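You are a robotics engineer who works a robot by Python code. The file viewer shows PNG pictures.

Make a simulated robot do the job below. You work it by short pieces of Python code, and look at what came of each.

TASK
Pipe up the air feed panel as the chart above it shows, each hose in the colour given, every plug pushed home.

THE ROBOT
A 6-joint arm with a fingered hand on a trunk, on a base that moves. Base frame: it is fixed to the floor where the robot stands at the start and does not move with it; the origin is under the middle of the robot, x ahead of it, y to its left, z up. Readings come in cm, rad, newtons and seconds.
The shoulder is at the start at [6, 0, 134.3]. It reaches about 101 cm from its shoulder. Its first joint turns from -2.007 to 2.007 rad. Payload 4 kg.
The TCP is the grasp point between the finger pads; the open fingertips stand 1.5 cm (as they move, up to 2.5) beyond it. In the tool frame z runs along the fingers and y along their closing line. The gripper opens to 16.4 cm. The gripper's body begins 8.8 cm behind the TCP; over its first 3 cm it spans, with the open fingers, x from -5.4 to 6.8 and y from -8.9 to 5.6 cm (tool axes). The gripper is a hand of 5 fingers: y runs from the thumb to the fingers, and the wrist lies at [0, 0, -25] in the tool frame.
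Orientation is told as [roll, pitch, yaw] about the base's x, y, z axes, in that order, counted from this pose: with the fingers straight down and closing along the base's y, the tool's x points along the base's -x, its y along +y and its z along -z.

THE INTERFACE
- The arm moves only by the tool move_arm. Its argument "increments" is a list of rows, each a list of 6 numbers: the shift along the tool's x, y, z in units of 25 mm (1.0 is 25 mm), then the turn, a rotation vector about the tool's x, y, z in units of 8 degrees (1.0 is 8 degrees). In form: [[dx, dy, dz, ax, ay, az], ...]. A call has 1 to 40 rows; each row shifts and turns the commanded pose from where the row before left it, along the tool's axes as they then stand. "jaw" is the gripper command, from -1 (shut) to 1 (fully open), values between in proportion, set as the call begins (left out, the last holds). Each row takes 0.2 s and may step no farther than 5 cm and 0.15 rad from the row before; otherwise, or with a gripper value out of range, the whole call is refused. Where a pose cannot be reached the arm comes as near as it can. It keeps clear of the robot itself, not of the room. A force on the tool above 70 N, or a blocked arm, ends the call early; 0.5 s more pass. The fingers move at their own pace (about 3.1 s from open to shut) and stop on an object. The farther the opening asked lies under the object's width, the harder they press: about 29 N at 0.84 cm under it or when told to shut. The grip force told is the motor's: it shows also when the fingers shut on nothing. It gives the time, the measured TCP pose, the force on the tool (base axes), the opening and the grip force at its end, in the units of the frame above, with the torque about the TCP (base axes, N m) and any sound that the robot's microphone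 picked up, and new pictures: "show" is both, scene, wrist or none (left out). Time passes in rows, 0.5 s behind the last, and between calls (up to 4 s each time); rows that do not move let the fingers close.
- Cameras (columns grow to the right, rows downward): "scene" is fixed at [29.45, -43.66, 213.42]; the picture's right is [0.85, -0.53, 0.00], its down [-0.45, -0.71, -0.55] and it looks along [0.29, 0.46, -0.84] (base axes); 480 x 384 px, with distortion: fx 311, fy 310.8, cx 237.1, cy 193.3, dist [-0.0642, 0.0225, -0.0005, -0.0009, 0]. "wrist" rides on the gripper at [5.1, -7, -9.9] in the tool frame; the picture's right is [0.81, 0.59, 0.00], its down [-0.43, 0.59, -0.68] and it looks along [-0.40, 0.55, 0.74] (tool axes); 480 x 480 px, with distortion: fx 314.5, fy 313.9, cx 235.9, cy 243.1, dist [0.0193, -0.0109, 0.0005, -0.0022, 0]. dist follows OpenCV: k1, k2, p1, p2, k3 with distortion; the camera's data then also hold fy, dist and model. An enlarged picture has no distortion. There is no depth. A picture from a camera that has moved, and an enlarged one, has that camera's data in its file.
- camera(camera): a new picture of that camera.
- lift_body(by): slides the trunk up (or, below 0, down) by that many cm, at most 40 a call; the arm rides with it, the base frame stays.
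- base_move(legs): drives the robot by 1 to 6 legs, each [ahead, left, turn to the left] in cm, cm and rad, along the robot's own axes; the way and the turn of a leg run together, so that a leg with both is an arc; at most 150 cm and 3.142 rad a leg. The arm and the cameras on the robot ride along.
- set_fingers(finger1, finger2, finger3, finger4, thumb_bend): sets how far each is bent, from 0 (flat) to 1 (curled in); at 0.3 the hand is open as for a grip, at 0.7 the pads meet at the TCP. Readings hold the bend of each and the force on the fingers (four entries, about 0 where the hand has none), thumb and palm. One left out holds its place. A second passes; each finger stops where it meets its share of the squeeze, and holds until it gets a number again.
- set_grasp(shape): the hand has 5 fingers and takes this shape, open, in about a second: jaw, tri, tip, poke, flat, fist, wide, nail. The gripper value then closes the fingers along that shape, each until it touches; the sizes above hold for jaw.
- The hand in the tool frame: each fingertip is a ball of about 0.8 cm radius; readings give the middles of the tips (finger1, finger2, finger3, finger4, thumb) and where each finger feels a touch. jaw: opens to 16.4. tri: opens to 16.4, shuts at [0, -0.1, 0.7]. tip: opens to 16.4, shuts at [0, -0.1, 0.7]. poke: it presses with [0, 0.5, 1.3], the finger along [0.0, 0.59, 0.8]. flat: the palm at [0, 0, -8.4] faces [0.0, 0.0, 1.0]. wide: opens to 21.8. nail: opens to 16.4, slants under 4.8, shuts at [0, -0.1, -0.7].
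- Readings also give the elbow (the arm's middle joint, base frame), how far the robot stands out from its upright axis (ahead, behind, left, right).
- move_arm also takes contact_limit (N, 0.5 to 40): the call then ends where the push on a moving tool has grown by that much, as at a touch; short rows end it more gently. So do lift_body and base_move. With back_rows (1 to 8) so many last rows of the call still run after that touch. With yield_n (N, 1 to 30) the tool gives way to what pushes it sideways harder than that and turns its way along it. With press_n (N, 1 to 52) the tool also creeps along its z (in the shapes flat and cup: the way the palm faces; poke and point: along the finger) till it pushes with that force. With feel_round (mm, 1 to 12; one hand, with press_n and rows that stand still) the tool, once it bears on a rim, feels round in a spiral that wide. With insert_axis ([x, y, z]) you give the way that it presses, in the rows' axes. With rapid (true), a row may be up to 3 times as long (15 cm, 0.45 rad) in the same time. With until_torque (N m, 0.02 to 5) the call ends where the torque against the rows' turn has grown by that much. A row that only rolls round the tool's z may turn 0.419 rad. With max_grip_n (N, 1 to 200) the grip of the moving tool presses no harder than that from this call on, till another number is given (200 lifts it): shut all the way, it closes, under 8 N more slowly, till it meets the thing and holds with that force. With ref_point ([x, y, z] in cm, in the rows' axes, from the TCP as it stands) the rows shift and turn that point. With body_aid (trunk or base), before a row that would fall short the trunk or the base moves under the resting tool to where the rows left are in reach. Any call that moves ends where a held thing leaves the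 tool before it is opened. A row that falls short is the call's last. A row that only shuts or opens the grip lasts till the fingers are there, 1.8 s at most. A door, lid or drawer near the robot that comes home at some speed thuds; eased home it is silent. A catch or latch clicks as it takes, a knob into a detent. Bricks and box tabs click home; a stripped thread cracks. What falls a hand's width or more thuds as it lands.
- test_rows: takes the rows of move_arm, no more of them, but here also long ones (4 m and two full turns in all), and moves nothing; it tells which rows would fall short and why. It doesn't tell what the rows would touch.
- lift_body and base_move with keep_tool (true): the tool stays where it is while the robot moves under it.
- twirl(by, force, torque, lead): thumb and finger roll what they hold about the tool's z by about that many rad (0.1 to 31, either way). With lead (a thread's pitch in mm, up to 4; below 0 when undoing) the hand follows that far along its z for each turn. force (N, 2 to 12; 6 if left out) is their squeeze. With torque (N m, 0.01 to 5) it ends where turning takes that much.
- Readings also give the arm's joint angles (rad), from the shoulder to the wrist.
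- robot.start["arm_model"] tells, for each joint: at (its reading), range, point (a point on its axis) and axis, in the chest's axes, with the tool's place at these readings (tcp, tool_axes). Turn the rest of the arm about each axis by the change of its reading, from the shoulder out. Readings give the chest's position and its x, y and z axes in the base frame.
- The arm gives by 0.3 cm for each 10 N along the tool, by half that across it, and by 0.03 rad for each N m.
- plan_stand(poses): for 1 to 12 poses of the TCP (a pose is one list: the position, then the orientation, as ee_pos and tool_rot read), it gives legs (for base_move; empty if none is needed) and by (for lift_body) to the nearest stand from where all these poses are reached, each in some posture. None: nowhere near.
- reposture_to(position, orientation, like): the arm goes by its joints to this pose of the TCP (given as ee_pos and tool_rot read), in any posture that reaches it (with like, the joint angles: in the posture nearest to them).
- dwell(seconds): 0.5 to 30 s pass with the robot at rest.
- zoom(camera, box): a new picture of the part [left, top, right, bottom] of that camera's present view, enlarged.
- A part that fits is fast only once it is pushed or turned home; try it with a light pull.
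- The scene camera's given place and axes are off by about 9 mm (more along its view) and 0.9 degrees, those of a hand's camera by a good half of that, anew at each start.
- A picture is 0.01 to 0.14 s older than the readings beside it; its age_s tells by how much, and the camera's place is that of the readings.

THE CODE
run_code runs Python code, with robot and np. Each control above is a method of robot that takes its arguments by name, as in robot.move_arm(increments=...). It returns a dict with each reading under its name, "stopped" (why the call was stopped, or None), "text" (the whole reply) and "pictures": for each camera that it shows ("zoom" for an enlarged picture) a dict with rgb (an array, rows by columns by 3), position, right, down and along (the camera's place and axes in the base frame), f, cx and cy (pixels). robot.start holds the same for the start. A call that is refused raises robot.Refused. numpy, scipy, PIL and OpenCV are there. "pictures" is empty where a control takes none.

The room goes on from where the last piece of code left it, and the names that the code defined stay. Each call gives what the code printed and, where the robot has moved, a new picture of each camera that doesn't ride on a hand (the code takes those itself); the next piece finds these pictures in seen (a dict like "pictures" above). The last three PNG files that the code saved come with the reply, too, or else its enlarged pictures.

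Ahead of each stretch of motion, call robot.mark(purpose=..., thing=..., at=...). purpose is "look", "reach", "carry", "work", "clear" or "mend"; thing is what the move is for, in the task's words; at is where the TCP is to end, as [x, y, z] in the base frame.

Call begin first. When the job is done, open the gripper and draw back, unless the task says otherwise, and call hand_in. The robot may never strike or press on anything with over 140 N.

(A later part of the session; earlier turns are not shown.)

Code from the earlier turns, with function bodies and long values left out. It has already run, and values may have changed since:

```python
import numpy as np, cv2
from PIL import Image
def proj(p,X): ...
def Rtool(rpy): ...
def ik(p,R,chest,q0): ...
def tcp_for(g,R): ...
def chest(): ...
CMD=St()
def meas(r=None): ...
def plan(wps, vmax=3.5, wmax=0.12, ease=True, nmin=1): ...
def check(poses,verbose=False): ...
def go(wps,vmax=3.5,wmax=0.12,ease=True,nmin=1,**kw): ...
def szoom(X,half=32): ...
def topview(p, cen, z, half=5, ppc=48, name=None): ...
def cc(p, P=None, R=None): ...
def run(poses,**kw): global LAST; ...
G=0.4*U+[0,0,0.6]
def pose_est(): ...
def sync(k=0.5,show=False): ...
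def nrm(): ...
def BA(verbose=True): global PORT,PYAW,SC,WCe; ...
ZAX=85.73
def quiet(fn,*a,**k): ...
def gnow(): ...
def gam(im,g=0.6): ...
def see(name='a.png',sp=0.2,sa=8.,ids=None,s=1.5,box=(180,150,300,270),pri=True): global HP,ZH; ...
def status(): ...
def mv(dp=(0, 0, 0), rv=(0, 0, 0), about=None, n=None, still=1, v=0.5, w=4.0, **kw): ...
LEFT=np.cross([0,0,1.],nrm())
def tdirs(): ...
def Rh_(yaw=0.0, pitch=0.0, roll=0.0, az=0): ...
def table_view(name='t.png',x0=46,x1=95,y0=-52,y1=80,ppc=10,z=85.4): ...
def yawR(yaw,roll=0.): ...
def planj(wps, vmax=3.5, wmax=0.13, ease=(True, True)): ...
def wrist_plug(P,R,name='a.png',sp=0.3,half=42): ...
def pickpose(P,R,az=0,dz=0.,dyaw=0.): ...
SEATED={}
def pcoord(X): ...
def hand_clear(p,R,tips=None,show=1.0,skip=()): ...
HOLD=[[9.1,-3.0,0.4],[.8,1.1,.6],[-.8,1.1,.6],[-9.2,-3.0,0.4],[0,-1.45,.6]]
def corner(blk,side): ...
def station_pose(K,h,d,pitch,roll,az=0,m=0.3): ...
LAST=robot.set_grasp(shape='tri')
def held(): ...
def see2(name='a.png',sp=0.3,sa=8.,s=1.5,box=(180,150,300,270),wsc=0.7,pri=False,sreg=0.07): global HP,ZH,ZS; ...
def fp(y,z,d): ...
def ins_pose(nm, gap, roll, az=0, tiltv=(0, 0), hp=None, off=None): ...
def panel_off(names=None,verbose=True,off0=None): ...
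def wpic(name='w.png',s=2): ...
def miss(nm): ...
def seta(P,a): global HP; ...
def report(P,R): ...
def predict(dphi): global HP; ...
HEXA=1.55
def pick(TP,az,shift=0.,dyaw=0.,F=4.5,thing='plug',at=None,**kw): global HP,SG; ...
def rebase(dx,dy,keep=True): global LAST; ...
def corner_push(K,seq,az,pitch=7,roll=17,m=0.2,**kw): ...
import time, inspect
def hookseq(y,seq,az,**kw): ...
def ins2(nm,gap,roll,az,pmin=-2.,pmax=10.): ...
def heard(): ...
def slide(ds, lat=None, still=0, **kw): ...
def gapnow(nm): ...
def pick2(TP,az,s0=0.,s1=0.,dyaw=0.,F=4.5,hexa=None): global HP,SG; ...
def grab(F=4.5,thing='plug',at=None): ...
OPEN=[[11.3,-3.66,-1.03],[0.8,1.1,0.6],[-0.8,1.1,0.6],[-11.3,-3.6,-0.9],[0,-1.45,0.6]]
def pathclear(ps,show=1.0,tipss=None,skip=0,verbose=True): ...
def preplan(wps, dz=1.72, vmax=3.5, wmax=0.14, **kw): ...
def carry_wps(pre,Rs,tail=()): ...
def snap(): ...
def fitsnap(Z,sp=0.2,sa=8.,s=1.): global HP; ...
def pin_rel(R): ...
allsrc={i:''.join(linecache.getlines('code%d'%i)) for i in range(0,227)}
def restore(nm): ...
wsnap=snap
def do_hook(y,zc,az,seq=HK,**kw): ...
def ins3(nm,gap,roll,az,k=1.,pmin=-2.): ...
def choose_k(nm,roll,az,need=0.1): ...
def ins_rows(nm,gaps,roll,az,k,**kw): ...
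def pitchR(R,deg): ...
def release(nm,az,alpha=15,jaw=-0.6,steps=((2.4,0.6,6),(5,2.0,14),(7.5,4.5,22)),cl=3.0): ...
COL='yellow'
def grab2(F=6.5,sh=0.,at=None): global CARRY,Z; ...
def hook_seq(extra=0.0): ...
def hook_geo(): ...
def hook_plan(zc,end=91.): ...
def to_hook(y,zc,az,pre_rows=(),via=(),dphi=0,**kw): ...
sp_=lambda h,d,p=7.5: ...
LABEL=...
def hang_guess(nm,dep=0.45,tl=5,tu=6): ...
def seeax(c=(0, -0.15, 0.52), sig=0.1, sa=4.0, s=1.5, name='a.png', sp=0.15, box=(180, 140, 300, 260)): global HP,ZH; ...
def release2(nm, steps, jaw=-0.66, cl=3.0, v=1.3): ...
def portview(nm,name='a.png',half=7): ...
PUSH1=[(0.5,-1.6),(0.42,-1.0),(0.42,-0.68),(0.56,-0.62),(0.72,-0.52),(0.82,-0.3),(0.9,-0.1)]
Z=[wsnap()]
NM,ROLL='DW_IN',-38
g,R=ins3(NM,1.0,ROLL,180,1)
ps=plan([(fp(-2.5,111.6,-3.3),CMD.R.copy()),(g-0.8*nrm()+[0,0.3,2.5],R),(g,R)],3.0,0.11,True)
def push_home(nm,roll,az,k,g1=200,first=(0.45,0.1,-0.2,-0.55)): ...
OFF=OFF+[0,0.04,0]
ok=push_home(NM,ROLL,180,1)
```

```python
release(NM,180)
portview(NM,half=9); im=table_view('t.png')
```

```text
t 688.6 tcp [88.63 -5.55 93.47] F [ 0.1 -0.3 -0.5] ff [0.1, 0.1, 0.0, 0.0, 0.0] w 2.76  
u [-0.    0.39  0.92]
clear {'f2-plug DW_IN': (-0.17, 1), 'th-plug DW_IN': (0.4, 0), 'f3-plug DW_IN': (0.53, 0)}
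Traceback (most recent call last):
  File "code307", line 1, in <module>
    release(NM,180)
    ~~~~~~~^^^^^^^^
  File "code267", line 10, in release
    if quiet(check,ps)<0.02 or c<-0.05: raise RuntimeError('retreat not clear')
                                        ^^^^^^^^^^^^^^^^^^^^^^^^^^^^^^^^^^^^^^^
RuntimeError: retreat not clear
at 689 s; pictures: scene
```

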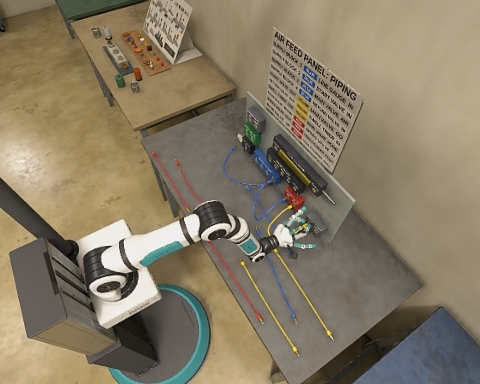

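```python
def tips_at(w):
    r=w/2+0.82; return [[11.3,-3.66,-1.03],[.588*r,.809*r,0.68],[-.588*r,.809*r,0.68],[-11.3,-3.6,-0.9],[0,-r,0.6]]
def letgo(nm,jaw,at):
    SEATED[nm]=COL; robot.mark(purpose='clear',thing=COL+' hose plug',at=list(map(float,at))); slide([0.18],still=2,jaw=jaw)
    while LAST['grip_width']<16.4*(1+jaw)/2-0.7: slide([0.],still=0)
def release(nm,az,alpha=8,jaw=-0.58,steps=((2.4,0.6,6),(5,2.0,14),(7.5,4.5,22)),cl=3.0,opened=False):
    al=np.radians(alpha); sg=1 if az==180 else -1
    u=-CMD.R@np.array([sg*np.cos(al),np.sin(al),0]); u-=nrm()*(u@nrm()); u/=np.linalg.norm(u)
    if not opened: letgo(nm,jaw,CMD.p+steps[-1][0]*u-steps[-1][1]*nrm())
    g0=gnow(); R0=CMD.R.copy(); wps=[(g0+s*u-b*nrm(),pitchR(R0,p)) for s,b,p in steps]
    ps=plan(wps,1.3,0.08,True); print('u',u.round(2)); c=pathclear(ps,0.6,(tips_at(8.2*(1+jaw)),))
    if quiet(check,ps)<0.02 or c<-0.05: raise RuntimeError('retreat not clear')
    quiet(run,ps,**({'contact_limit':cl} if cl else {})); status()
release(NM,180,jaw=-0.6,opened=True)
portview(NM,half=9); im=table_view('t.png')
```

```text
u [-0.01  0.5   0.87]
clear {'f3-DWELL': (0.49, 0), 'f2-plug DW_IN': (0.5, 1), 'f2-DWELL': (0.58, 0)}
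t 692.7 tcp [ 84.07  -1.85 100.2 ] F [0.3 0.1 0.2] ff [0.0, 0.0, 0.0, 0.0, 0.0] w 3.33
at 693 s; pictures: scene, a.png, t.png
```

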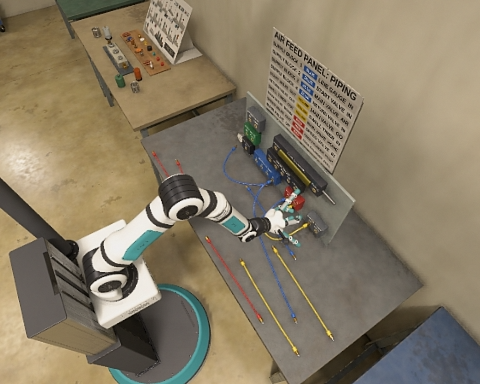

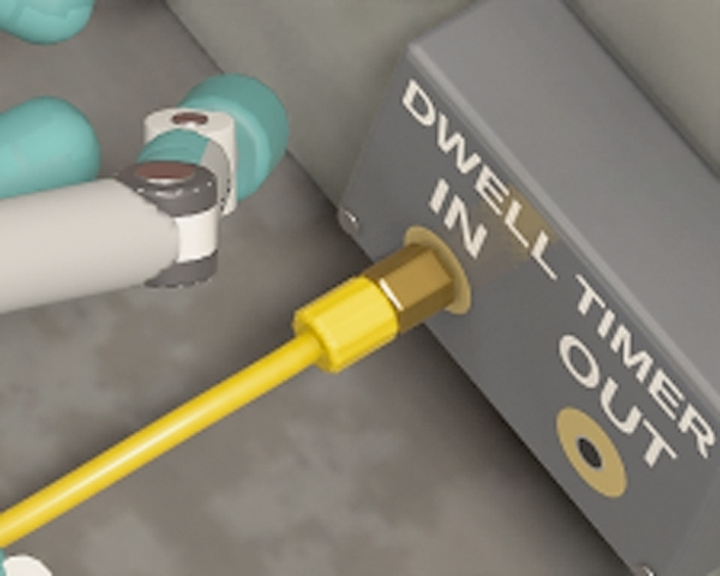

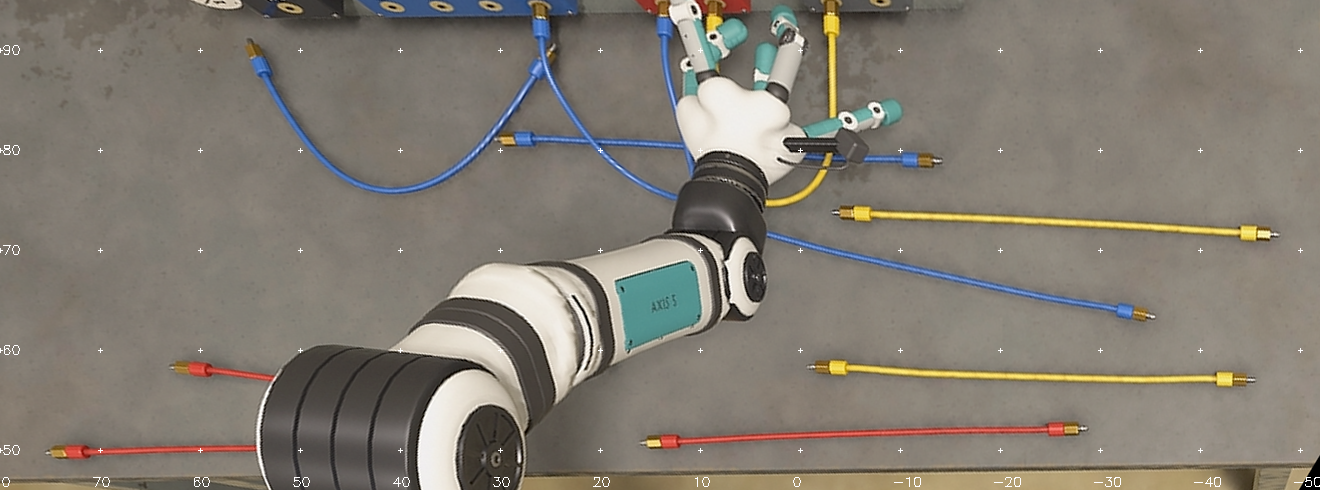

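```python
print([hand_clear(CMD.p+[-1,dy,0]-OFF,CMD.R,None,2.5) for dy in (0,8,16,25)])
COL='blue'
robot.mark(purpose='reach',thing='blue hose by the LINE GAUGE',at=[82,50.5,86.5])
rebase(-0.9,25,keep=False)
im=table_view('t.png',x0=55,x1=98,y0=10,y1=72,ppc=18)
```

```text
[{}, {}, {}, {}]
None [6.42, 29.32, 0.001] [83.04, 22.65, 100.17] [6.39, 29.54, 121.79]
at 695 s; pictures: scene, t.png
```

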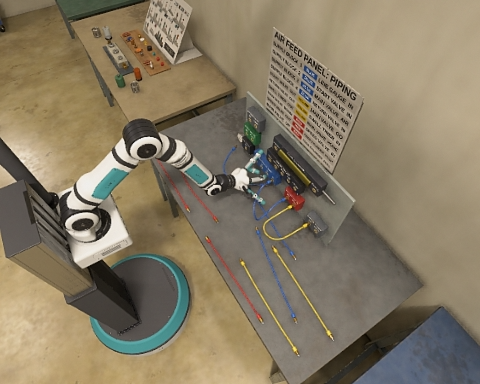

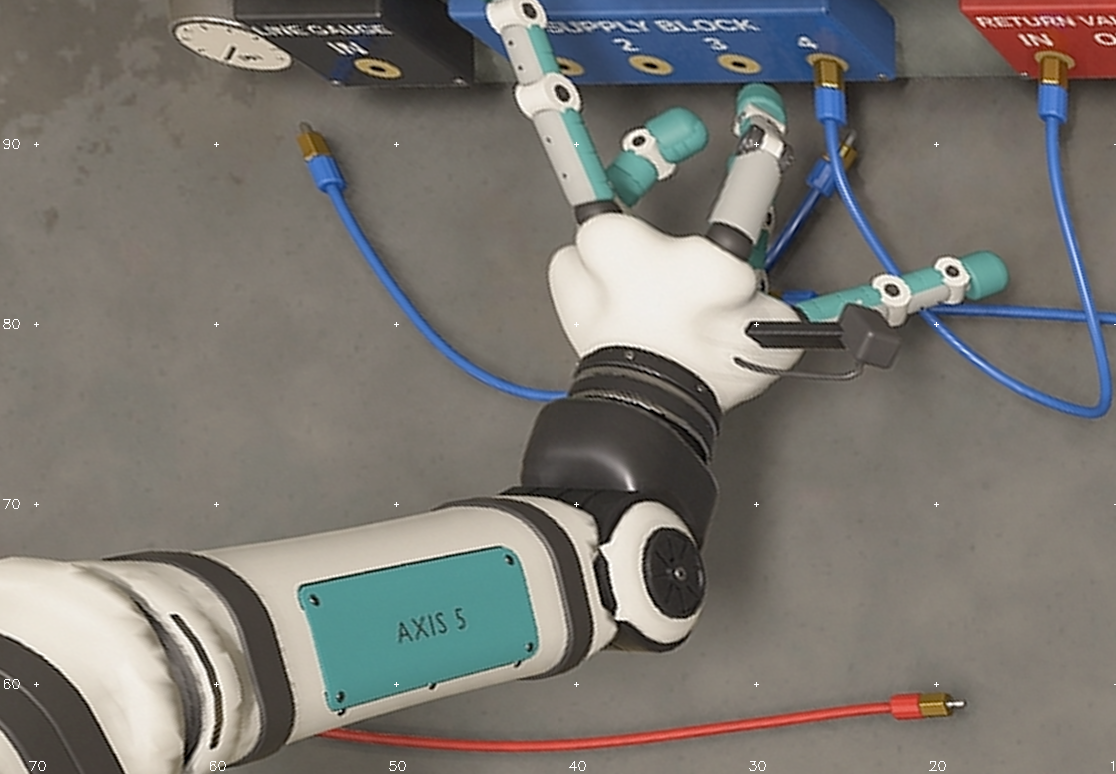

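```python
Ph=np.array([80.1,48.8,ZAX]); Rh0=yawR(42); g,R=pickpose(Ph+HEXA*Rh0[:,0],Rh0,180,2.4)
wps=[(np.array([78.,30,101.]),0.3),(np.array([76,42,97.]),0.85),(g+[-1.5,-1.2,2.8],0.99),(g,R)]
ps,m,c1,c2=planj(wps,4.0,0.14); c=pathclear(ps,2,(OPEN,)); print(hand_clear(tcp_for(g-[0,0,2.4],R)-OFF,R,OPEN,2))
if c>0.5 and m>0.04:
    quiet(run,ps,jaw=-0.7); status(); sync(0.6)
    pc=cc(robot.camera(camera='wrist')['pictures']['wrist']); topview(pc,g[:2],85.35,5,70,'t.png'); print(gnow())
```

```text
rows 24 margin -24 end q [ -16.   67.   55.   -0.   58. -116.] table -3.1 2.3 face 0.0 -1.7
clear {'wr-TABLE': (-3.23, 0), 'f4-DIAL': (-0.18, 21), 'ne-TABLE': (1.33, 0), 'f2-plug S4': (1.83, 0)}
{'f2-TABLE': -0.07, 'f3-TABLE': -0.07, 'th-TABLE': -0.07, 'f4-TABLE': 1.43, 'f1-TABLE': 1.56, 'f4-DIAL': 1.58}
at 695 s; pictures: none, as the robot has not moved
```

```python
print(LAST['text']); print(CMD.p,CMD.R); print(np.degrees(ik(CMD.p,CMD.R,chest(),np.array(LAST['joint angles']))[0]).round(0))
for p,R_ in ps[:4]: print((p+R_@G).round(1),R_[:,2].round(2))
```

```text
clock: 694.9
ee_pos: [83.04, 22.65, 100.17]
tool_rot: [-1.052, -0.808, 1.116]
wrist_force: [0.4, -0.6, -0.5]
torque: [0.05, 0.02, -0.02]
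grip_width: 3.33
gripper_force: 0.0
shape: tri
bend: [0.0, 0.62, 0.62, 0.0, 0.62]
finger forces: [0.0, 0.1, 0.0, 0.0, 0.1, 0.1]
fingertips: [[11.3, -3.59, -1.11], [1.37, 1.86, 0.69], [-1.43, 1.99, 0.61], [-11.32, -3.56, -1.17], [0.03, -2.43, 0.65]]
joint angles: [0.113, 0.778, 0.0, 1.944, -0.068, -0.805, -2.232]
elbow: [39.67, 26.1, 144.06]
trunk travel left (down, up): [-74.6, 24.4]
robot x, y, heading: [6.42, 29.32, 0.001]
stands out: [80.9, 32.1, 30.8, 30.8]
chest position: [6.39, 29.54, 121.79]
chest axes: [[1.0, 0.0005, -0.0018], [-0.0005, 1.0, -0.0009], [0.0018, 0.0009, 1.0]]
[ 83.095  22.637 100.076] [[ 0.486  0.556  0.674]
 [-0.846  0.108  0.522]
 [ 0.217 -0.824  0.523]]
[  20.   85.    0.   68.  -48. -105. -171.]
[ 83.   23.3 100.6] [0.69 0.51 0.51]
[ 82.2  24.1 100.7] [0.74 0.49 0.47]
[ 81.2  25.2 100.9] [0.79 0.46 0.41]
[ 80.3  26.3 100.9] [0.84 0.43 0.34]
at 695 s; pictures: none, as the robot has not moved
```

```python
import types,dis
def globs(f):
    out=set(); st=[f.__code__]
    while st:
        c_=st.pop(); out|={i_.argval for i_ in dis.get_instructions(c_) if i_.opname=='LOAD_GLOBAL'}; st+=[k_ for k_ in c_.co_consts if isinstance(k_,types.CodeType)]
    return out
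used={}; todo=['goj','go','run','to','mv','see','see2','see1','scene_plug','wrist_plug','panel_off','table_view','topview','hand_clear','sync','rebase','miss','ikb','station_pose','pickpose','szoom','track','rectface']; seen_=set()
while todo:
    n_=todo.pop()
    if n_ in seen_: continue
    seen_.add(n_)
    for g_ in globs(globals()[n_]):
        v_=globals().get(g_)
        if isinstance(v_,types.FunctionType) and v_.__code__.co_filename.startswith('code'): todo.append(g_)
        elif g_ in globals() and not isinstance(v_,(types.ModuleType,type,types.FunctionType)): used.setdefault(g_,[]).append(n_)
print(used)
for i,s_ in allsrc.items():
    for l in s_.split('\n'):
        if l.startswith('R0=') or ';R0=' in l and not l.startswith(' '): print(i,l[:150])
```

```text
{'RNG': ['track', 'see2'], 'COL': ['track', 'contour', 'prep'], 'PL': ['contour', 'miss'], 'RS0': ['contour'], 'RS1': ['contour'], 'S0': ['szoom', 'cs', 'table_view', 'scene_tool'], 'robot': ['szoom', 'rebase', 'pose_est', 'table_view', 'panel_off', 'wrist_plug', 'see1', 'see2', 'see', 'run'], 'SC': ['cs'], 'C': ['cs'], 'ZT': ['pickpose'], 'HEXA': ['pickpose'], 'PYAW': ['Rh_', 'nrm'], 'JI': ['ik', 'fk', 'check', 'margin', 'planj'], 'JA': ['fk'], 'TA0': ['fk'], 'JP': ['fk'], 'TCP0': ['fk'], 'Q0': ['fk'], 'LAST': ['chest', 'rebase', 'pose_est', 'meas', 'hand_pts', 'contact_prior', 'report', 'check', 'status', 'mf', 'run', 'planj'], 'PORT': ['miss', 'hand_clear', 'panel_off'], 'CMD': ['miss', 'Wp', 'rebase', 'pose_est', 'sync', 'cc', 'wrist_plug', 'scene_tool', 'gnow', 'mv', 'status', 'run', 'rows_from', 'to', 'plan', 'planj'], 'LEFT': ['miss'], 'HP': ['miss', 'see1', 'see2', 'see'], 'OFF': ['miss', 'panel_off', 'scene_tool'], 'MP': ['pose_est', 'ct'], 'R0': ['Rtool'], 'SEATED': ['hand_clear', 'panel_off'],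 'BLK': ['hand_clear'], 'MR': ['ct'], 'WCe': ['ct'], 'ZAX': ['scene_plug'], 'CAX': ['see1'], 'ZH': ['see1', 'see2', 'see'], 'ZS': ['see2'], 'SREG': ['scene_tool'], 'G': ['gnow', 'run', 'to', 'plan', 'tcp_for', 'ikh'], 'SG': ['report'], 'QR': ['margin']}
11 R0=np.diag([-1.,1,-1])
at 695 s; pictures: none, as the robot has not moved
```

```python
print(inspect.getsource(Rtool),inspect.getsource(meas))
R0=np.diag([-1.,1,-1])
CMD.R=meas()[1]; pm,p2,p3=pose_est(); CMD.p=(pm+p2)/2; print(CMD.p,CMD.R[:,2],pm,p2,p3)
wps=[(np.array([78.,30,101.]),0.3),(np.array([75,41,97.]),0.85),(g+[-2.3,-1.8,2.4],0.99),(g,R)]
ps,m,c1,c2=planj(wps,4.0,0.14); c=pathclear(ps,2,(OPEN,))
if c>0.4 and m>0.04:
    quiet(run,ps,jaw=-0.7); status(); sync(0.6)
    pc=cc(robot.camera(camera='wrist')['pictures']['wrist']); topview(pc,g[:2],85.35,5,70,'t.png'); print(gnow())
```

```text
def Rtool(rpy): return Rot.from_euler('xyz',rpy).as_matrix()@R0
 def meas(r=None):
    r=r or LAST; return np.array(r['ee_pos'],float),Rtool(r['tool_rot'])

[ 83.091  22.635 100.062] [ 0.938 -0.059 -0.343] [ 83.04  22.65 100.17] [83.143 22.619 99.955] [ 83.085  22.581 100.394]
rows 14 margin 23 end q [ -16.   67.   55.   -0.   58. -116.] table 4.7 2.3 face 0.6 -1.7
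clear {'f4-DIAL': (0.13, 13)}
at 695 s; pictures: none, as the robot has not moved
```

```python
Ph=np.array([79.6,48.3,ZAX]); Rh0=yawR(44); g,R=pickpose(Ph+HEXA*Rh0[:,0],Rh0,180,1.4)
wps=[(np.array([78.,30,101.]),0.3),(np.array([74.5,40,96.]),0.85),(g+[-3,-2.6,2.2],0.99),(g,R)]
ps,m,c1,c2=planj(wps,4.0,0.14); c=pathclear(ps,2,(OPEN,))
if c>0.4 and m>0.04:
    quiet(run,ps,jaw=-0.7); status(); sync(0.6)
    pc=cc(robot.camera(camera='wrist')['pictures']['wrist']); topview(pc,g[:2],85.35,5,70,'t.png'); print(gnow())
```

```text
rows 14 margin 25 end q [ -16.   67.   57.   -0.   56. -118.] table 3.1 1.3 face 1.7 -1.0
clear {'f4-DIAL': (1.22, 13), 'f2-TABLE': (1.33, 13), 'f3-TABLE': (1.33, 13), 'th-TABLE': (1.33, 13)}
t 698.3 tcp [79.46 48.44 87.9 ] F [-0.6  0.5  0. ] ff [0.0, 0.0, 0.0, 0.1, 0.0] w 2.5  
[79.532 48.354 87.448]
at 698 s; pictures: scene, t.png
```

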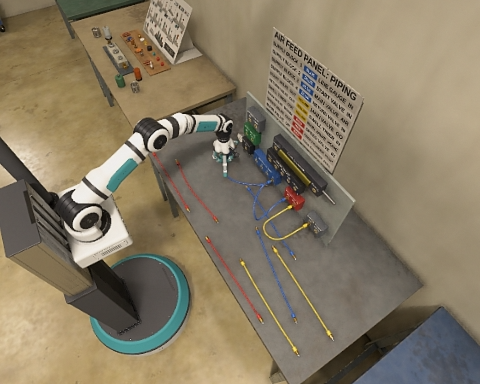

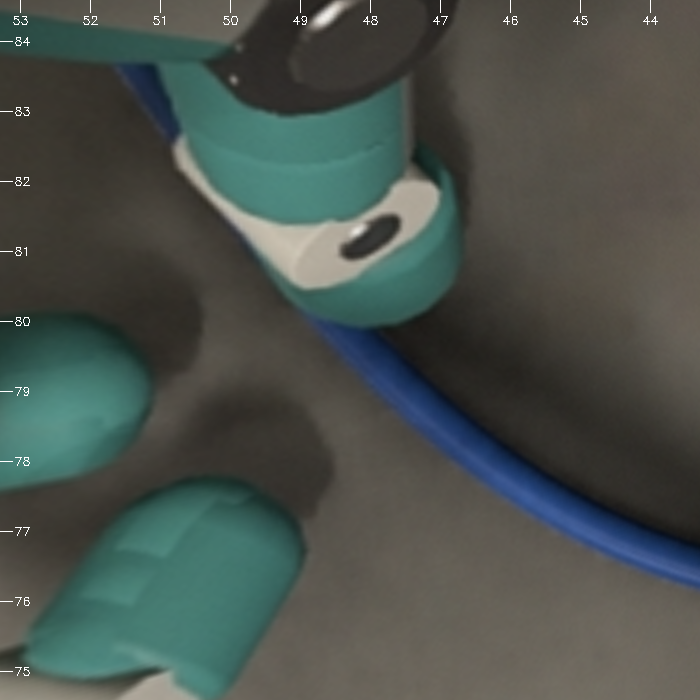

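```python
pick2((np.array([79.6,48.15,ZAX])+HEXA*Rh0[:,0],Rh0),180)
mv([0,0,-0.03],n=1,still=2,jaw=-0.93,max_grip_n=5); tdirs(); Z=[wsnap()]
robot.mark(purpose='carry',thing='blue hose, out from under the panel',at=[69.5,45.3,86.7])
g0=gnow(); ps=plan([(g0+[-0.6,-0.4,0.22],CMD.R.copy()),(g0+[-10,-3,0.25],CMD.R.copy())],1.6,0.1,True); quiet(run,ps); status(); Z.append(wsnap())
Image.fromarray(np.hstack([gam(z_['rgb'],.6) for z_ in Z])).save('a.png'); im=table_view('t.png',x0=55,x1=98,y0=10,y1=72,ppc=18); wpic()
```

```text
touch at 85.88 [0.0, 0.1, 0.1, 0.0, 2.2, 0.0] [-0.5, -1.2, 2.0]     f2 [1.19 1.74 0.65]>None | f3 [-1.22  1.64  0.55]>None | th [-0.06 -2.01  0.61]>[-0.08 -0.13  1.02]
t 700.2 tcp [79.46 48.29 86.47] F [-0.5  0.1  2.8] ff [0.1, 1.4, 0.1, 0.1, 0.0] w 0.91  
    f2 [0.63 0.8  0.49]>[-0.34 -0.08  0.83] | f3 [-0.69  0.79  0.55]>None | th [ 0.02 -0.84  0.44]>None
t 702.4 tcp [69.46 45.29 86.72] F [ 0.2 -0.1  0. ] ff [0.1, 0.0, 0.0, 0.0, 0.0] w 0.88
at 702 s; pictures: scene, a.png, t.png, w.png
```

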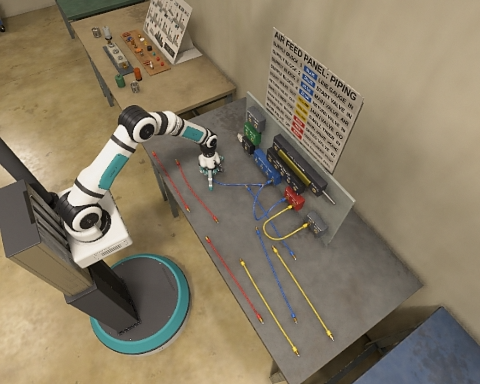

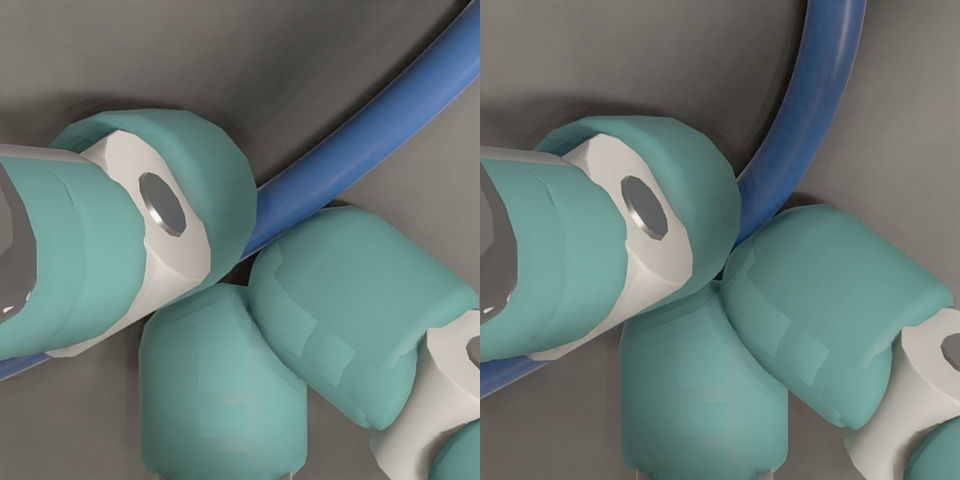

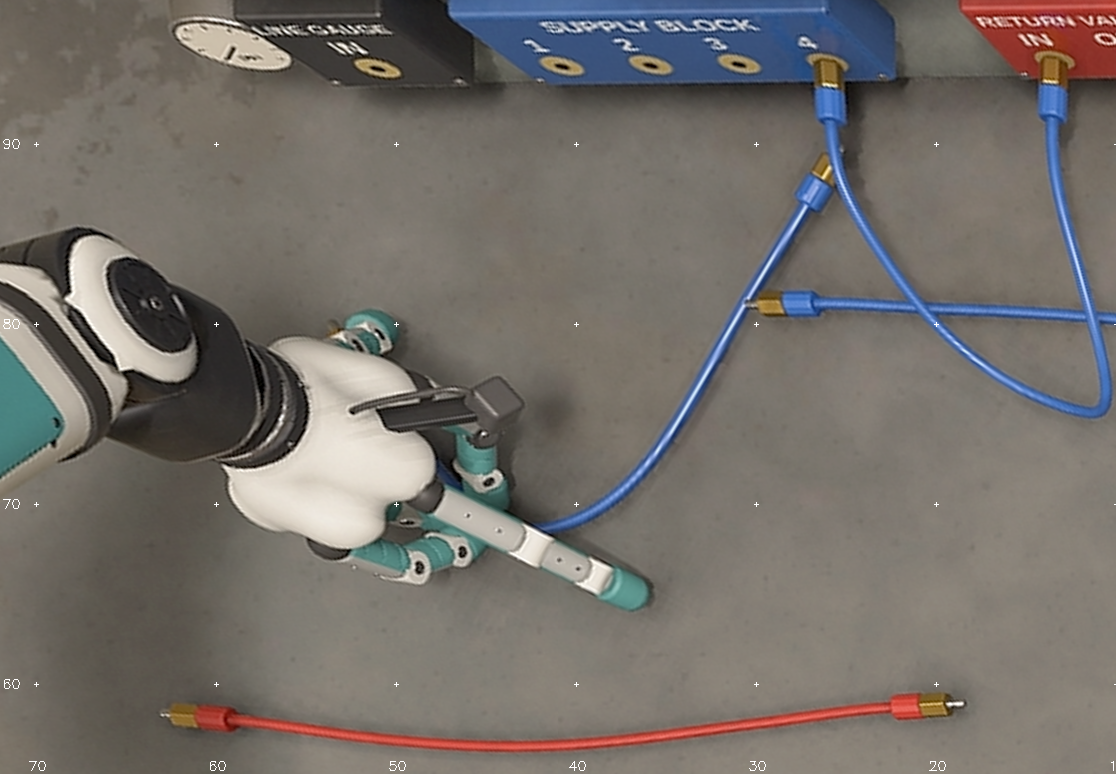

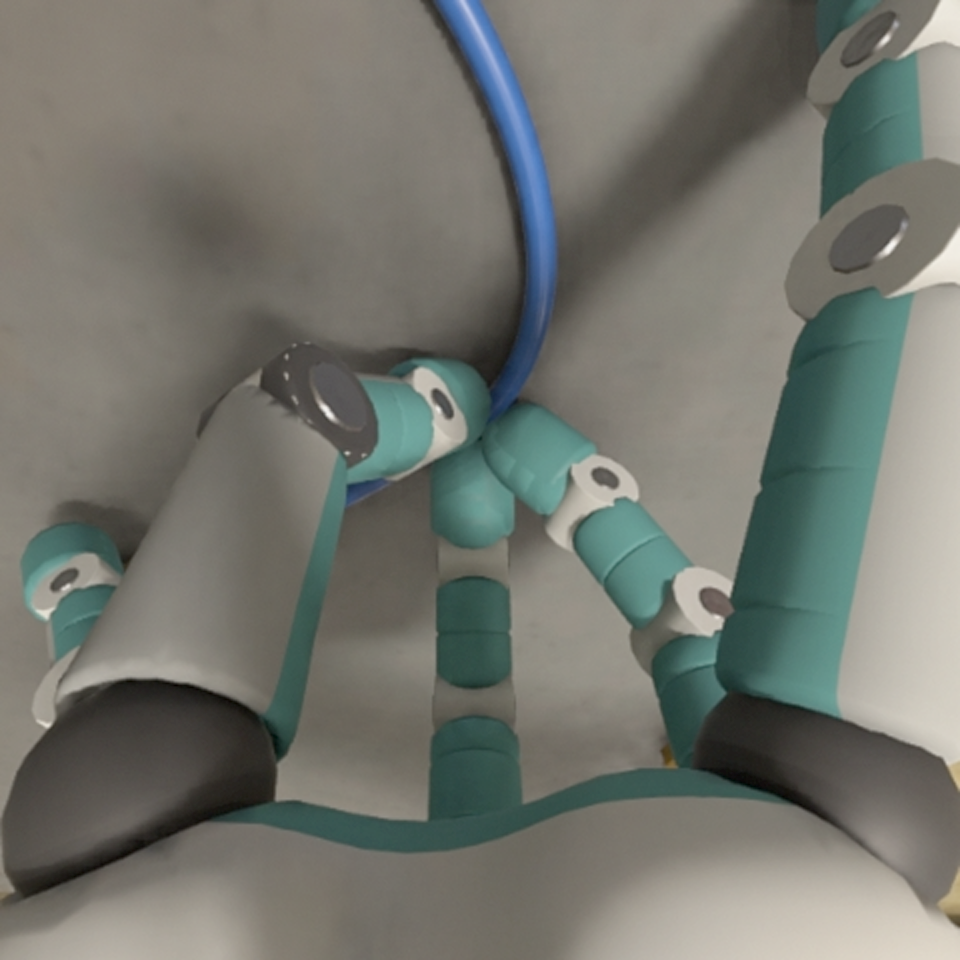

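```python
TP=(np.array([79.0,52.8,ZAX]),yawR(34)); g,R=pickpose(*TP,180,2.2)
robot.mark(purpose='reach',thing='blue hose, first plug',at=list(map(float,tcp_for(g-[0,0,2.2],R))))
mv([0,0,0.02],n=1,still=1,jaw=-0.62)
ps=plan([(gnow()+[0.6,0.4,1.8],CMD.R.copy()),(g,R)],2.5,0.1,True); c=pathclear(ps,1.5,(OPEN,),skip=2)
quiet(run,ps); status(); sync(0.6)
pc=cc(robot.camera(camera='wrist')['pictures']['wrist']); topview(pc,g[:2],85.7,5,70,'t.png'); TP=wrist_plug(*TP,sp=0.6)
```

```text
t 703.8 tcp [69.46 45.29 86.74] F [-0.5  0.1  0.1] ff [0.0, 0.0, 0.0, 0.0, 0.1] w 3.15  
clear {}
t 705.7 tcp [77.6 52.1 88.7] F [ 0.4  0.6 -0.5] ff [0.0, 0.0, 0.0, 0.0, 0.1] w 3.16  
wrist plug [79.69 53.42 85.74] d [0.69 0.62 0.01] yaw 35.9 score 4.6 meas-cmd [ 0.09 -0.02 -0.05]
at 706 s; pictures: scene, t.png, a.png
```

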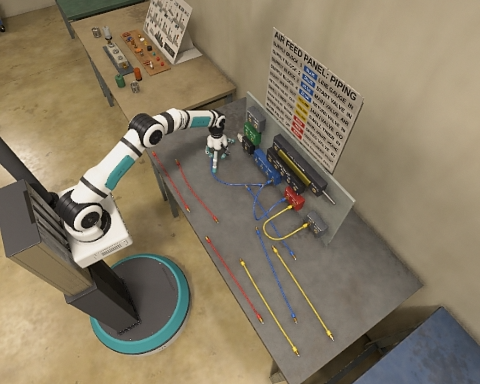

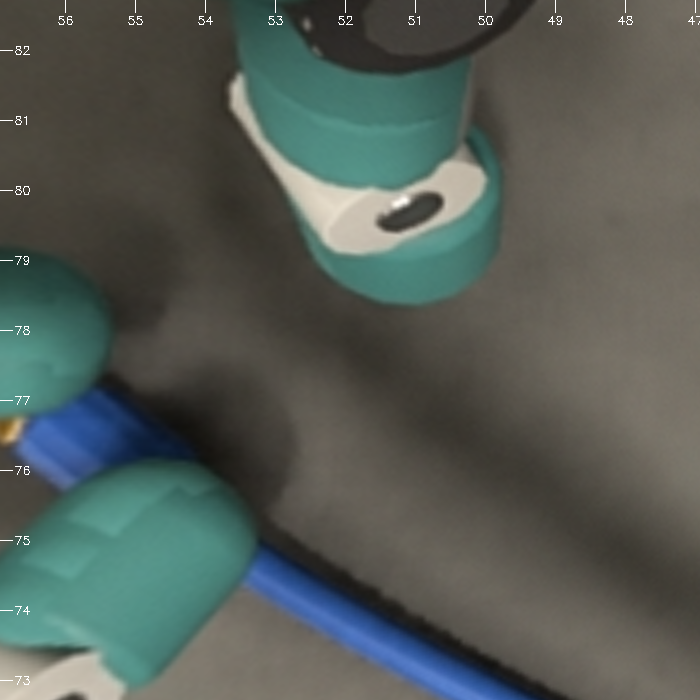

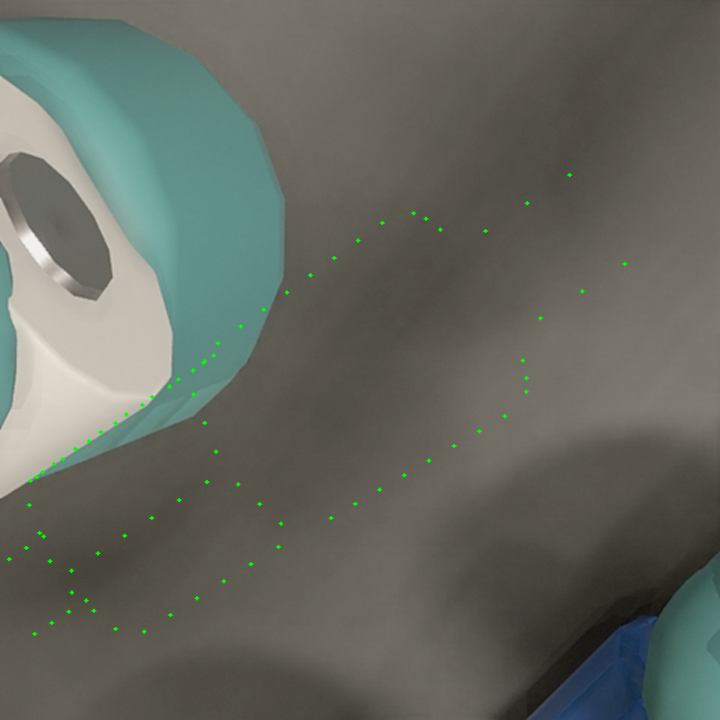

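```python
TP=(np.array([77.6,57.1,ZAX]),yawR(52)); g,R=pickpose(*TP,180,2.2)
quiet(go,[(g,R)],2.0,0.12,jaw=-0.66); status(); sync(0.6)
TP=wrist_plug(*TP,sp=0.5)
# stations and edges on the left
def best_station(blk,side,az,rolls=(5,10,17,25,33,40),pitches=(7.7,10,13),show=True):
    K_=corner(blk,side); res=[]
    for r_ in rolls:
        for p_ in pitches:
            g_,R_=station_pose(K_,0.9,0.5,p_,r_,az,0.2); hc=hand_clear(tcp_for(g_,R_),R_,HOLD,2.); hc={k:v for k,v in hc.items() if not(k[:2] in('f2','f3','th') and k[3:]==blk)}
            res.append((r_,p_,min(hc.values(),default=2),next(iter(hc),'')))
    if show: print(blk,side,az,[x for x in res if x[2]>0.15] or res)
    return res
for b_,s_,a_ in (('MAIN','L',180),('START','L',180),('SPEED','L',180),('SPEED','R',0),('START','R',0)): best_station(b_,s_,a_,rolls=(10,17,25,35),pitches=(8.7,11))
```

```text
t 707.2 tcp [76.49 56.   88.7 ] F [-0.2 -0.4 -0.1] ff [0.0, 0.0, 0.0, 0.0, 0.0] w 2.75  
wrist plug [77.44 57.22 85.71] d [-0.16  0.12 -0.02] yaw 53.1 score 37.2 meas-cmd [-0.07  0.01 -0.06]
MAIN L 180 [(10, 8.7, 0.24, 'f1-MAIN')]
START L 180 [(10, 8.7, 0.03, 'f4-SPEED'), (10, 11, -0.14, 'f4-PLATE'), (17, 8.7, -0.04, 'f1-START'), (17, 11, -0.16, 'f4-PLATE'), (25, 8.7, -0.16, 'f1-START'), (25, 11, -0.13, 'f4-PLATE'), (35, 8.7, -0.34, 'f1-START'), (35, 11, -0.14, 'f1-START')]
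SPEED L 180 [(10, 8.7, 0.24, 'f1-SPEED'), (10, 11, 0.48, 'f1-SPEED'), (17, 11, 0.23, 'f1-SPEED')]
SPEED R 0 [(10, 8.7, 0.31, 'f4-SPEED'), (10, 11, 0.54, 'f4-SPEED'), (17, 11, 0.26, 'f4-SPEED')]
START R 0 [(10, 8.7, -1.44, 'f1-SPEED'), (10, 11, -1.47, 'f1-SPEED'), (17, 8.7, -1.37, 'f1-SPEED'), (17, 11, -1.41, 'f1-SPEED'), (25, 8.7, -1.44, 'f1-SPEED'), (25, 11, -1.44, 'f1-SPEED'), (35, 8.7, -0.33, 'f4-START'), (35, 11, -0.13, 'f4-START')]
at 707 s; pictures: scene, a.png
```

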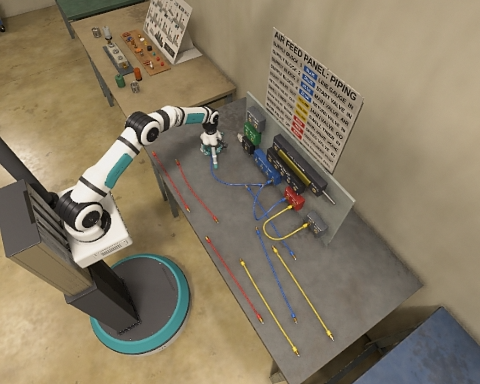

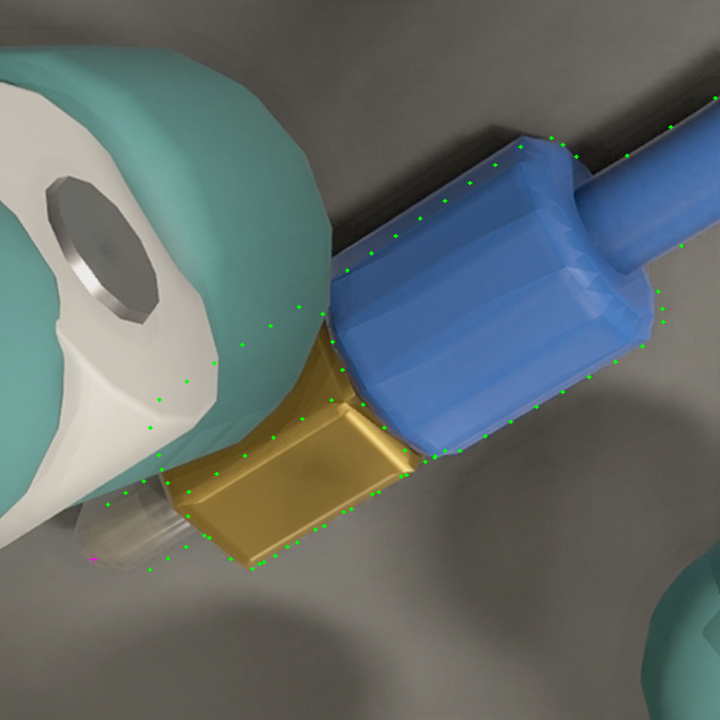

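```python
best_station('SUPPLY','L',180,rolls=(-5,0,3,6,10),pitches=(6,7.5,9))
best_station('MAIN','L',180,rolls=(8,12,15),pitches=(8,9.5))
def best_hook(zc,ys,az,roll=0):
    for y in ys:
        out={}
        for z,d,p in ((-2.45,-0.9,1.5),(-1.9,-1.05,1.3),(-1.35,-1.5,1.),(-0.4,-1.8,.5)):
            R_=Rh_(pitch=p,az=az,roll=roll)
            for t_ in (HOLD,):
                for k,v in hand_clear(tcp_for(fp(y,zc+z,d),R_)-OFF,R_,t_,0.8).items(): out[k]=min(out.get(k,9),v)
        print(zc,y,az,out)
best_hook(102.12,(39.5,42,),180); best_hook(102.12,(26.5,),180); best_hook(112.6,(24,37.5,41),180); best_hook(112.6,(37.5,41),0)
```

```text
SUPPLY L 180 [(-5, 6, -0.29, 'f3-START'), (-5, 7.5, -0.35, 'f3-START'), (-5, 9, -0.42, 'f3-START'), (0, 6, -0.11, 'f3-START'), (0, 7.5, -0.16, 'f3-START'), (0, 9, -0.21, 'f3-START'), (3, 6, 0.02, 'f3-START'), (3, 7.5, -0.03, 'f3-START'), (3, 9, -0.08, 'f3-START'), (6, 6, 0.15, 'f3-START'), (6, 7.5, 0.11, 'f3-START'), (6, 9, 0.07, 'f3-START'), (10, 6, 0.0, 'f1-SUPPLY'), (10, 7.5, -0.01, 'f4-START'), (10, 9, -0.02, 'f4-START')]
MAIN L 180 [(8, 8, 0.28, 'f1-MAIN')]
102.12 39.5 180 {'f2-GAUGE': 0.34, 'f4-START': 0.45, 'th-SUPPLY': 0.7, 'f3-START': 0.7, 'f1-SUPPLY': 0.74}
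102.12 42 180 {'f4-START': 0.06, 'f2-GAUGE': 0.17, 'th-GAUGE': 0.77, 'f3-START': 0.7}
102.12 26.5 180 {'f4-MAIN': 0.06, 'f2-SUPPLY': 0.18, 'th-SUPPLY': 0.64, 'f3-MAIN': 0.7, 'f1-SUPPLY': 0.74, 'f1-plug S4': 0.69}
112.6 24 180 {'f4-CYL': 0.06, 'f2-MAIN': 0.18, 'th-MAIN': 0.64, 'f3-CYL': 0.7, 'f1-MAIN': 0.74, 'th-BARREL': 0.54}
112.6 37.5 180 {'f2-START': 0.18, 'f4-SPEED': 0.45, 'f3-SPEED': 0.7}
112.6 41 180 {'f4-SPEED': 0.06, 'f2-START': 0.18, 'th-START': 0.64, 'f3-SPEED': 0.7, 'f1-START': 0.74}
112.6 37.5 0 {'f1-SPEED': 0.06, 'th-START': 0.64, 'f2-SPEED': 0.7, 'f4-START': 0.78}
112.6 41 0 {'f1-SPEED': 0.06, 'f3-START': 0.18, 'th-START': 0.64, 'f2-SPEED': 0.7, 'f4-START': 0.78}
at 707 s; pictures: none, as the robot has not moved
```

```python
pick2(TP,180)
ST=('MAIN','L',12,8.2)
K=corner(*ST[:2])+OFF; pre,Rs=station_pose(K,0.8,-2.6,7,ST[2],180,m=0.2); g=gnow()
RH=Rh_(yaw=20,pitch=8,roll=0,az=180)
wps=carry_wps(pre,Rs,[(np.array([73.5,53,101.]),0.75),(np.array([71.5,57,116.]),0.95),(np.array([69.5,63,128.]),RH),(np.array([76,47,118.]),0.5),(np.array([83.5,31,111.5]),0.95)])
CARRY,m,_,_=planj(wps,4.3,0.14); c=pathclear(CARRY,1.5,skip=3)
if c>0.5 and m>0.04 and grab2():
    sync(0.5); OFF=panel_off(); K=corner(*ST[:2])+OFF
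def cornerview(K,name=None,h=45):
    pc=cc(robot.camera(camera='wrist')['pictures']['wrist']); uv=np.clip(proj(pc,K)[0],h,480-h).astype(int)
    z_=cc(robot.zoom(camera='wrist',box=[int(uv[0]-h),int(uv[1]-h),int(uv[0]+h),int(uv[1]+h)])['pictures']['zoom']); im=gam(z_['rgb'],.55).copy()
    for v_ in (LEFT,-LEFT,np.array([0,0,-1.]),nrm()):
        for s_ in np.arange(0,2.01,0.25): cv2.circle(im,tuple(proj(z_,K+s_*v_)[0].round().astype(int).tolist()),2,(0,255,0),-1)
    if name: Image.fromarray(im).save(name)
    return im
Image.fromarray(np.hstack([gam(Z[-1]['rgb'],.6),cornerview(K)])).save('a.png'); im=table_view('t.png',x0=55,x1=98,y0=10,y1=72,ppc=14)
```

```text
touch at 85.88 [0.0, 1.0, 2.1, 0.0, 0.0, 0.1] [-0.4, 1.8, 3.8]     f2 [1.29 1.8  0.74]>[ 0.06 -0.29  0.87] | f3 [-1.26  1.79  0.66]>[-0.05 -0.13  0.99] | th [-0.06 -2.23  0.57]>None
rows 33 margin 19 end q [   2.   41.  108.   -3.  -52. -101.] table 1.2 14.3 face 4.4 1.0
clear {}
t 709.8 tcp [76.35 56.1  86.5 ] F [-0.2  0.1  2.1] ff [0.0, 2.4, 2.7, 0.1, 4.8] w 1.57  
    f2 [0.77 1.05 0.61]>[-0.07 -0.6  -0.01] | f3 [-0.83  1.15  0.63]>[ 0.11 -0.57 -0.05] | th [-0.02 -1.33  0.53]>[0.07 0.45 0.07]
t 716.8 tcp [ 87.19  28.39 110.29] F [ 0.1  0.4 -0.3] ff [0.0, 2.7, 2.8, 0.1, 5.5] w 1.39  
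    f2 [0.87 1.14 0.63]>[-0.07 -0.61  0.  ] | f3 [-0.83  1.15  0.63]>[-0.03 -0.59  0.13] | th [-0.04 -1.4   0.62]>[0.08 0.65 0.11]
SPEED_IN [ 0.17 -0.02  0.16] 46% | PUSH [ 0.11 -0.05  0.21] 96% | GO [ 0.15 -0.08  0.2 ] 100% => off [ 0.13 -0.07  0.21] sd [0.06 0.03 0.03]
at 717 s; pictures: scene, a.png, t.png
```

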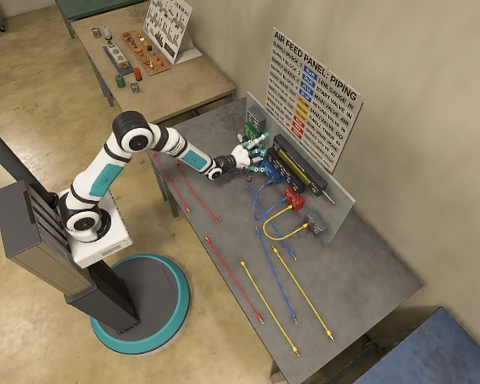

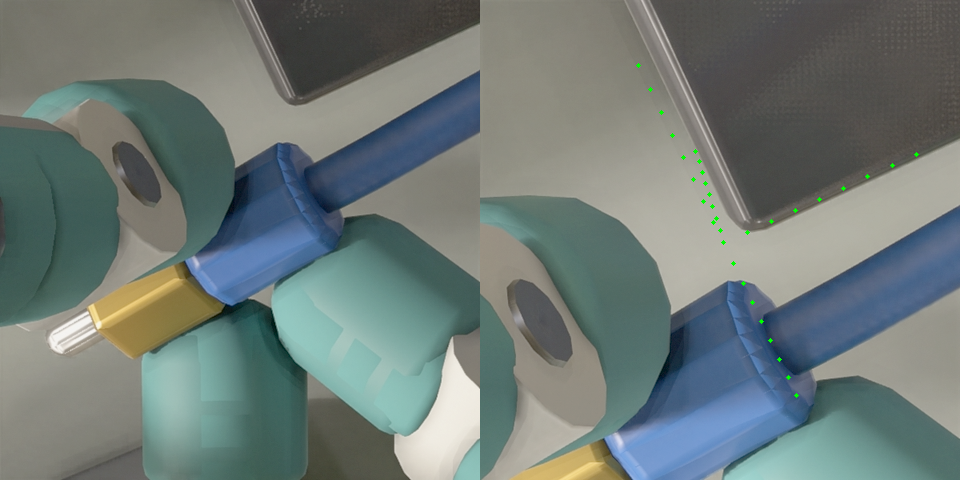

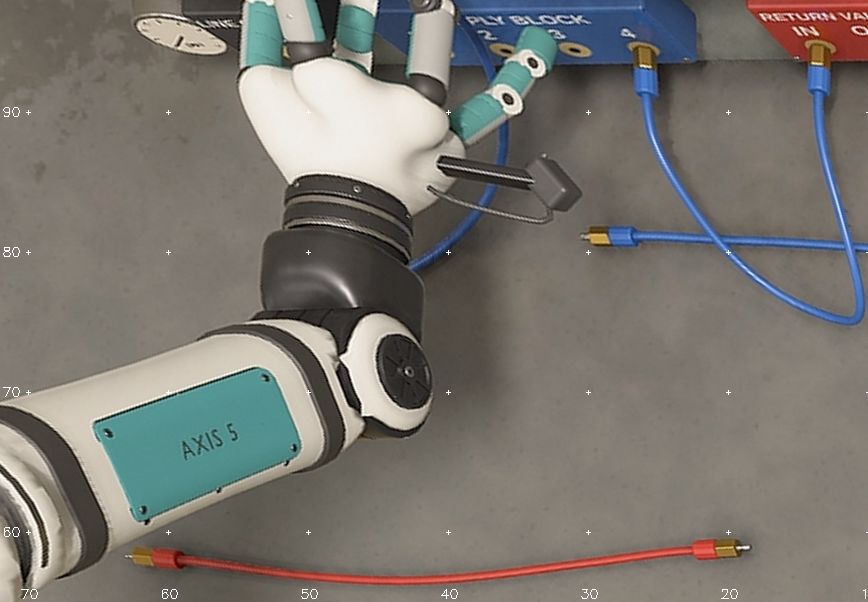

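```python
K=K+[0,0,-0.06]
robot.mark(purpose='work',thing='blue hose plug',at=list(map(float,K+[-0.5,0,0.9])))
corner_push(K,PUSH1,180,pitch=ST[3]-0.7,roll=ST[2])
predict(26); im=see2('a.png',s=1.2)
```

```text
t 718.7 tcp [ 89.82  28.41 110.13] F [0.  0.6 0. ] ff [0.1, 2.3, 2.2, 0.0, 4.1] w 1.29  
    f2 [0.81 1.02 0.6 ]>[ 0.06 -0.51 -0.26] | f3 [-0.89  0.86  0.59]>[ 0.06 -0.44 -0.04] | th [ 0.05 -1.23  0.45]>[-0.2   0.55 -0.01]
scores [54.7, 54.3] sreg [ 0.07 -0.08] P [-1.44 -0.28  1.32] a [-0.838 -0.065  0.542] phi 32.9 e -0.12 hexahead 1.65 | f2(n0.62 d1.30 F2.3) f3(n-0.31 d1.12 F2.2) th(n0.08 d1.06 F4.1)
at 719 s; pictures: scene, a.png
```

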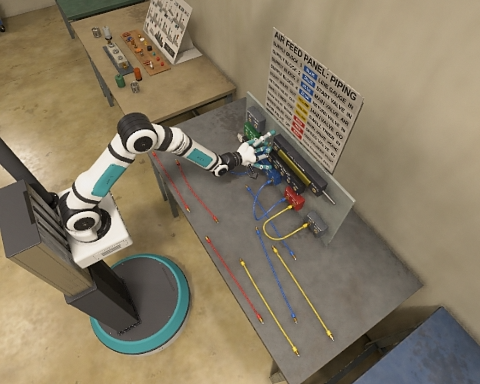

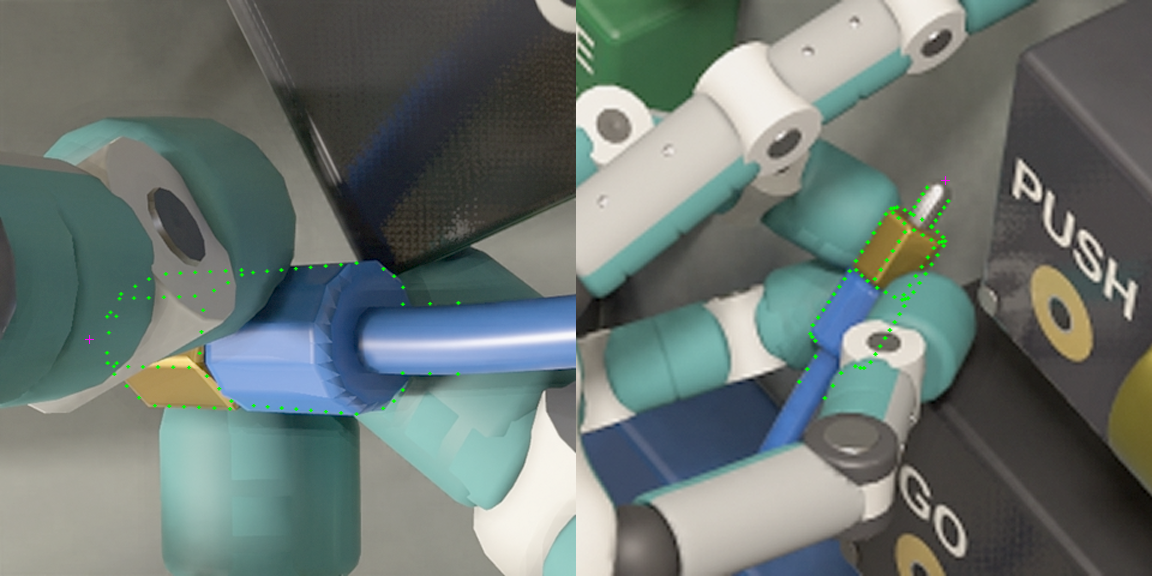

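```python
def srows(K,seq,pitch,roll,az): return [(tcp_for(*station_pose(K,h,d,pitch,roll,az,0.2)),station_pose(K,h,d,pitch,roll,az,0.2)[1]) for h,d in seq]
to_hook(37.5,112.6,180,pre_rows=srows(K,[(.95,.08),(.97,.25)],8.2,ST[2],180),via=[(34.5,None,-2.2)],dphi=8,jaw=-0.93,max_grip_n=7)
OFF=panel_off(); im=see('a.png',sp=0.12,sa=5); seq=hook_plan(112.6); print(pcoord(gnow()-OFF),hand_clear(CMD.p-OFF,CMD.R))
```

```text
clear {'f2-START': (0.32, 9), 'f4-SPEED': (0.44, 9)}
t 721.3 tcp [ 88.61  37.61 110.28] F [-0.2  0.9 -0.2] ff [0.0, 2.3, 2.2, 0.0, 3.2] w 1.1  
    f2 [0.71 1.02 0.55]>[-0.33 -0.49 -0.11] | f3 [-0.75  0.92  0.57]>[ 0.27 -0.36  0.02] | th [-0.03 -1.2   0.63]>[-0.09  0.46 -0.07]
SPEED_OUT [-0.03 -0.26  0.17] 71% | START_OUT [ 0.06 -0.22  0.18] 54% => off [ 0.04 -0.22  0.2 ] sd [0.11 0.09 0.06]
scores [26.6, 26.6, 26.6] P [-1.41 -0.03  1.4 ] a [-0.799  0.067  0.598] phi 36.8 e -0.19 hexahead 1.60 | f2(n0.59 d1.33 F2.3) f3(n-0.27 d1.05 F2.2) th(n0.21 d1.08 F3.2)
hexahead 1.66 phi 37 pin centre in by 0.23 [[110.03, -1.0], [110.33, -1.0], [110.57, -1.29], [110.85, -1.53], [111.17, -1.72], [111.51, -1.86], [111.87, -1.86], [112.24, -1.86]]
[[ -0.997  37.638 110.058]] {'f2-START': 0.31, 'f4-SPEED': 0.44, 'th-START': 0.92}
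at 721 s; pictures: scene, a.png
```

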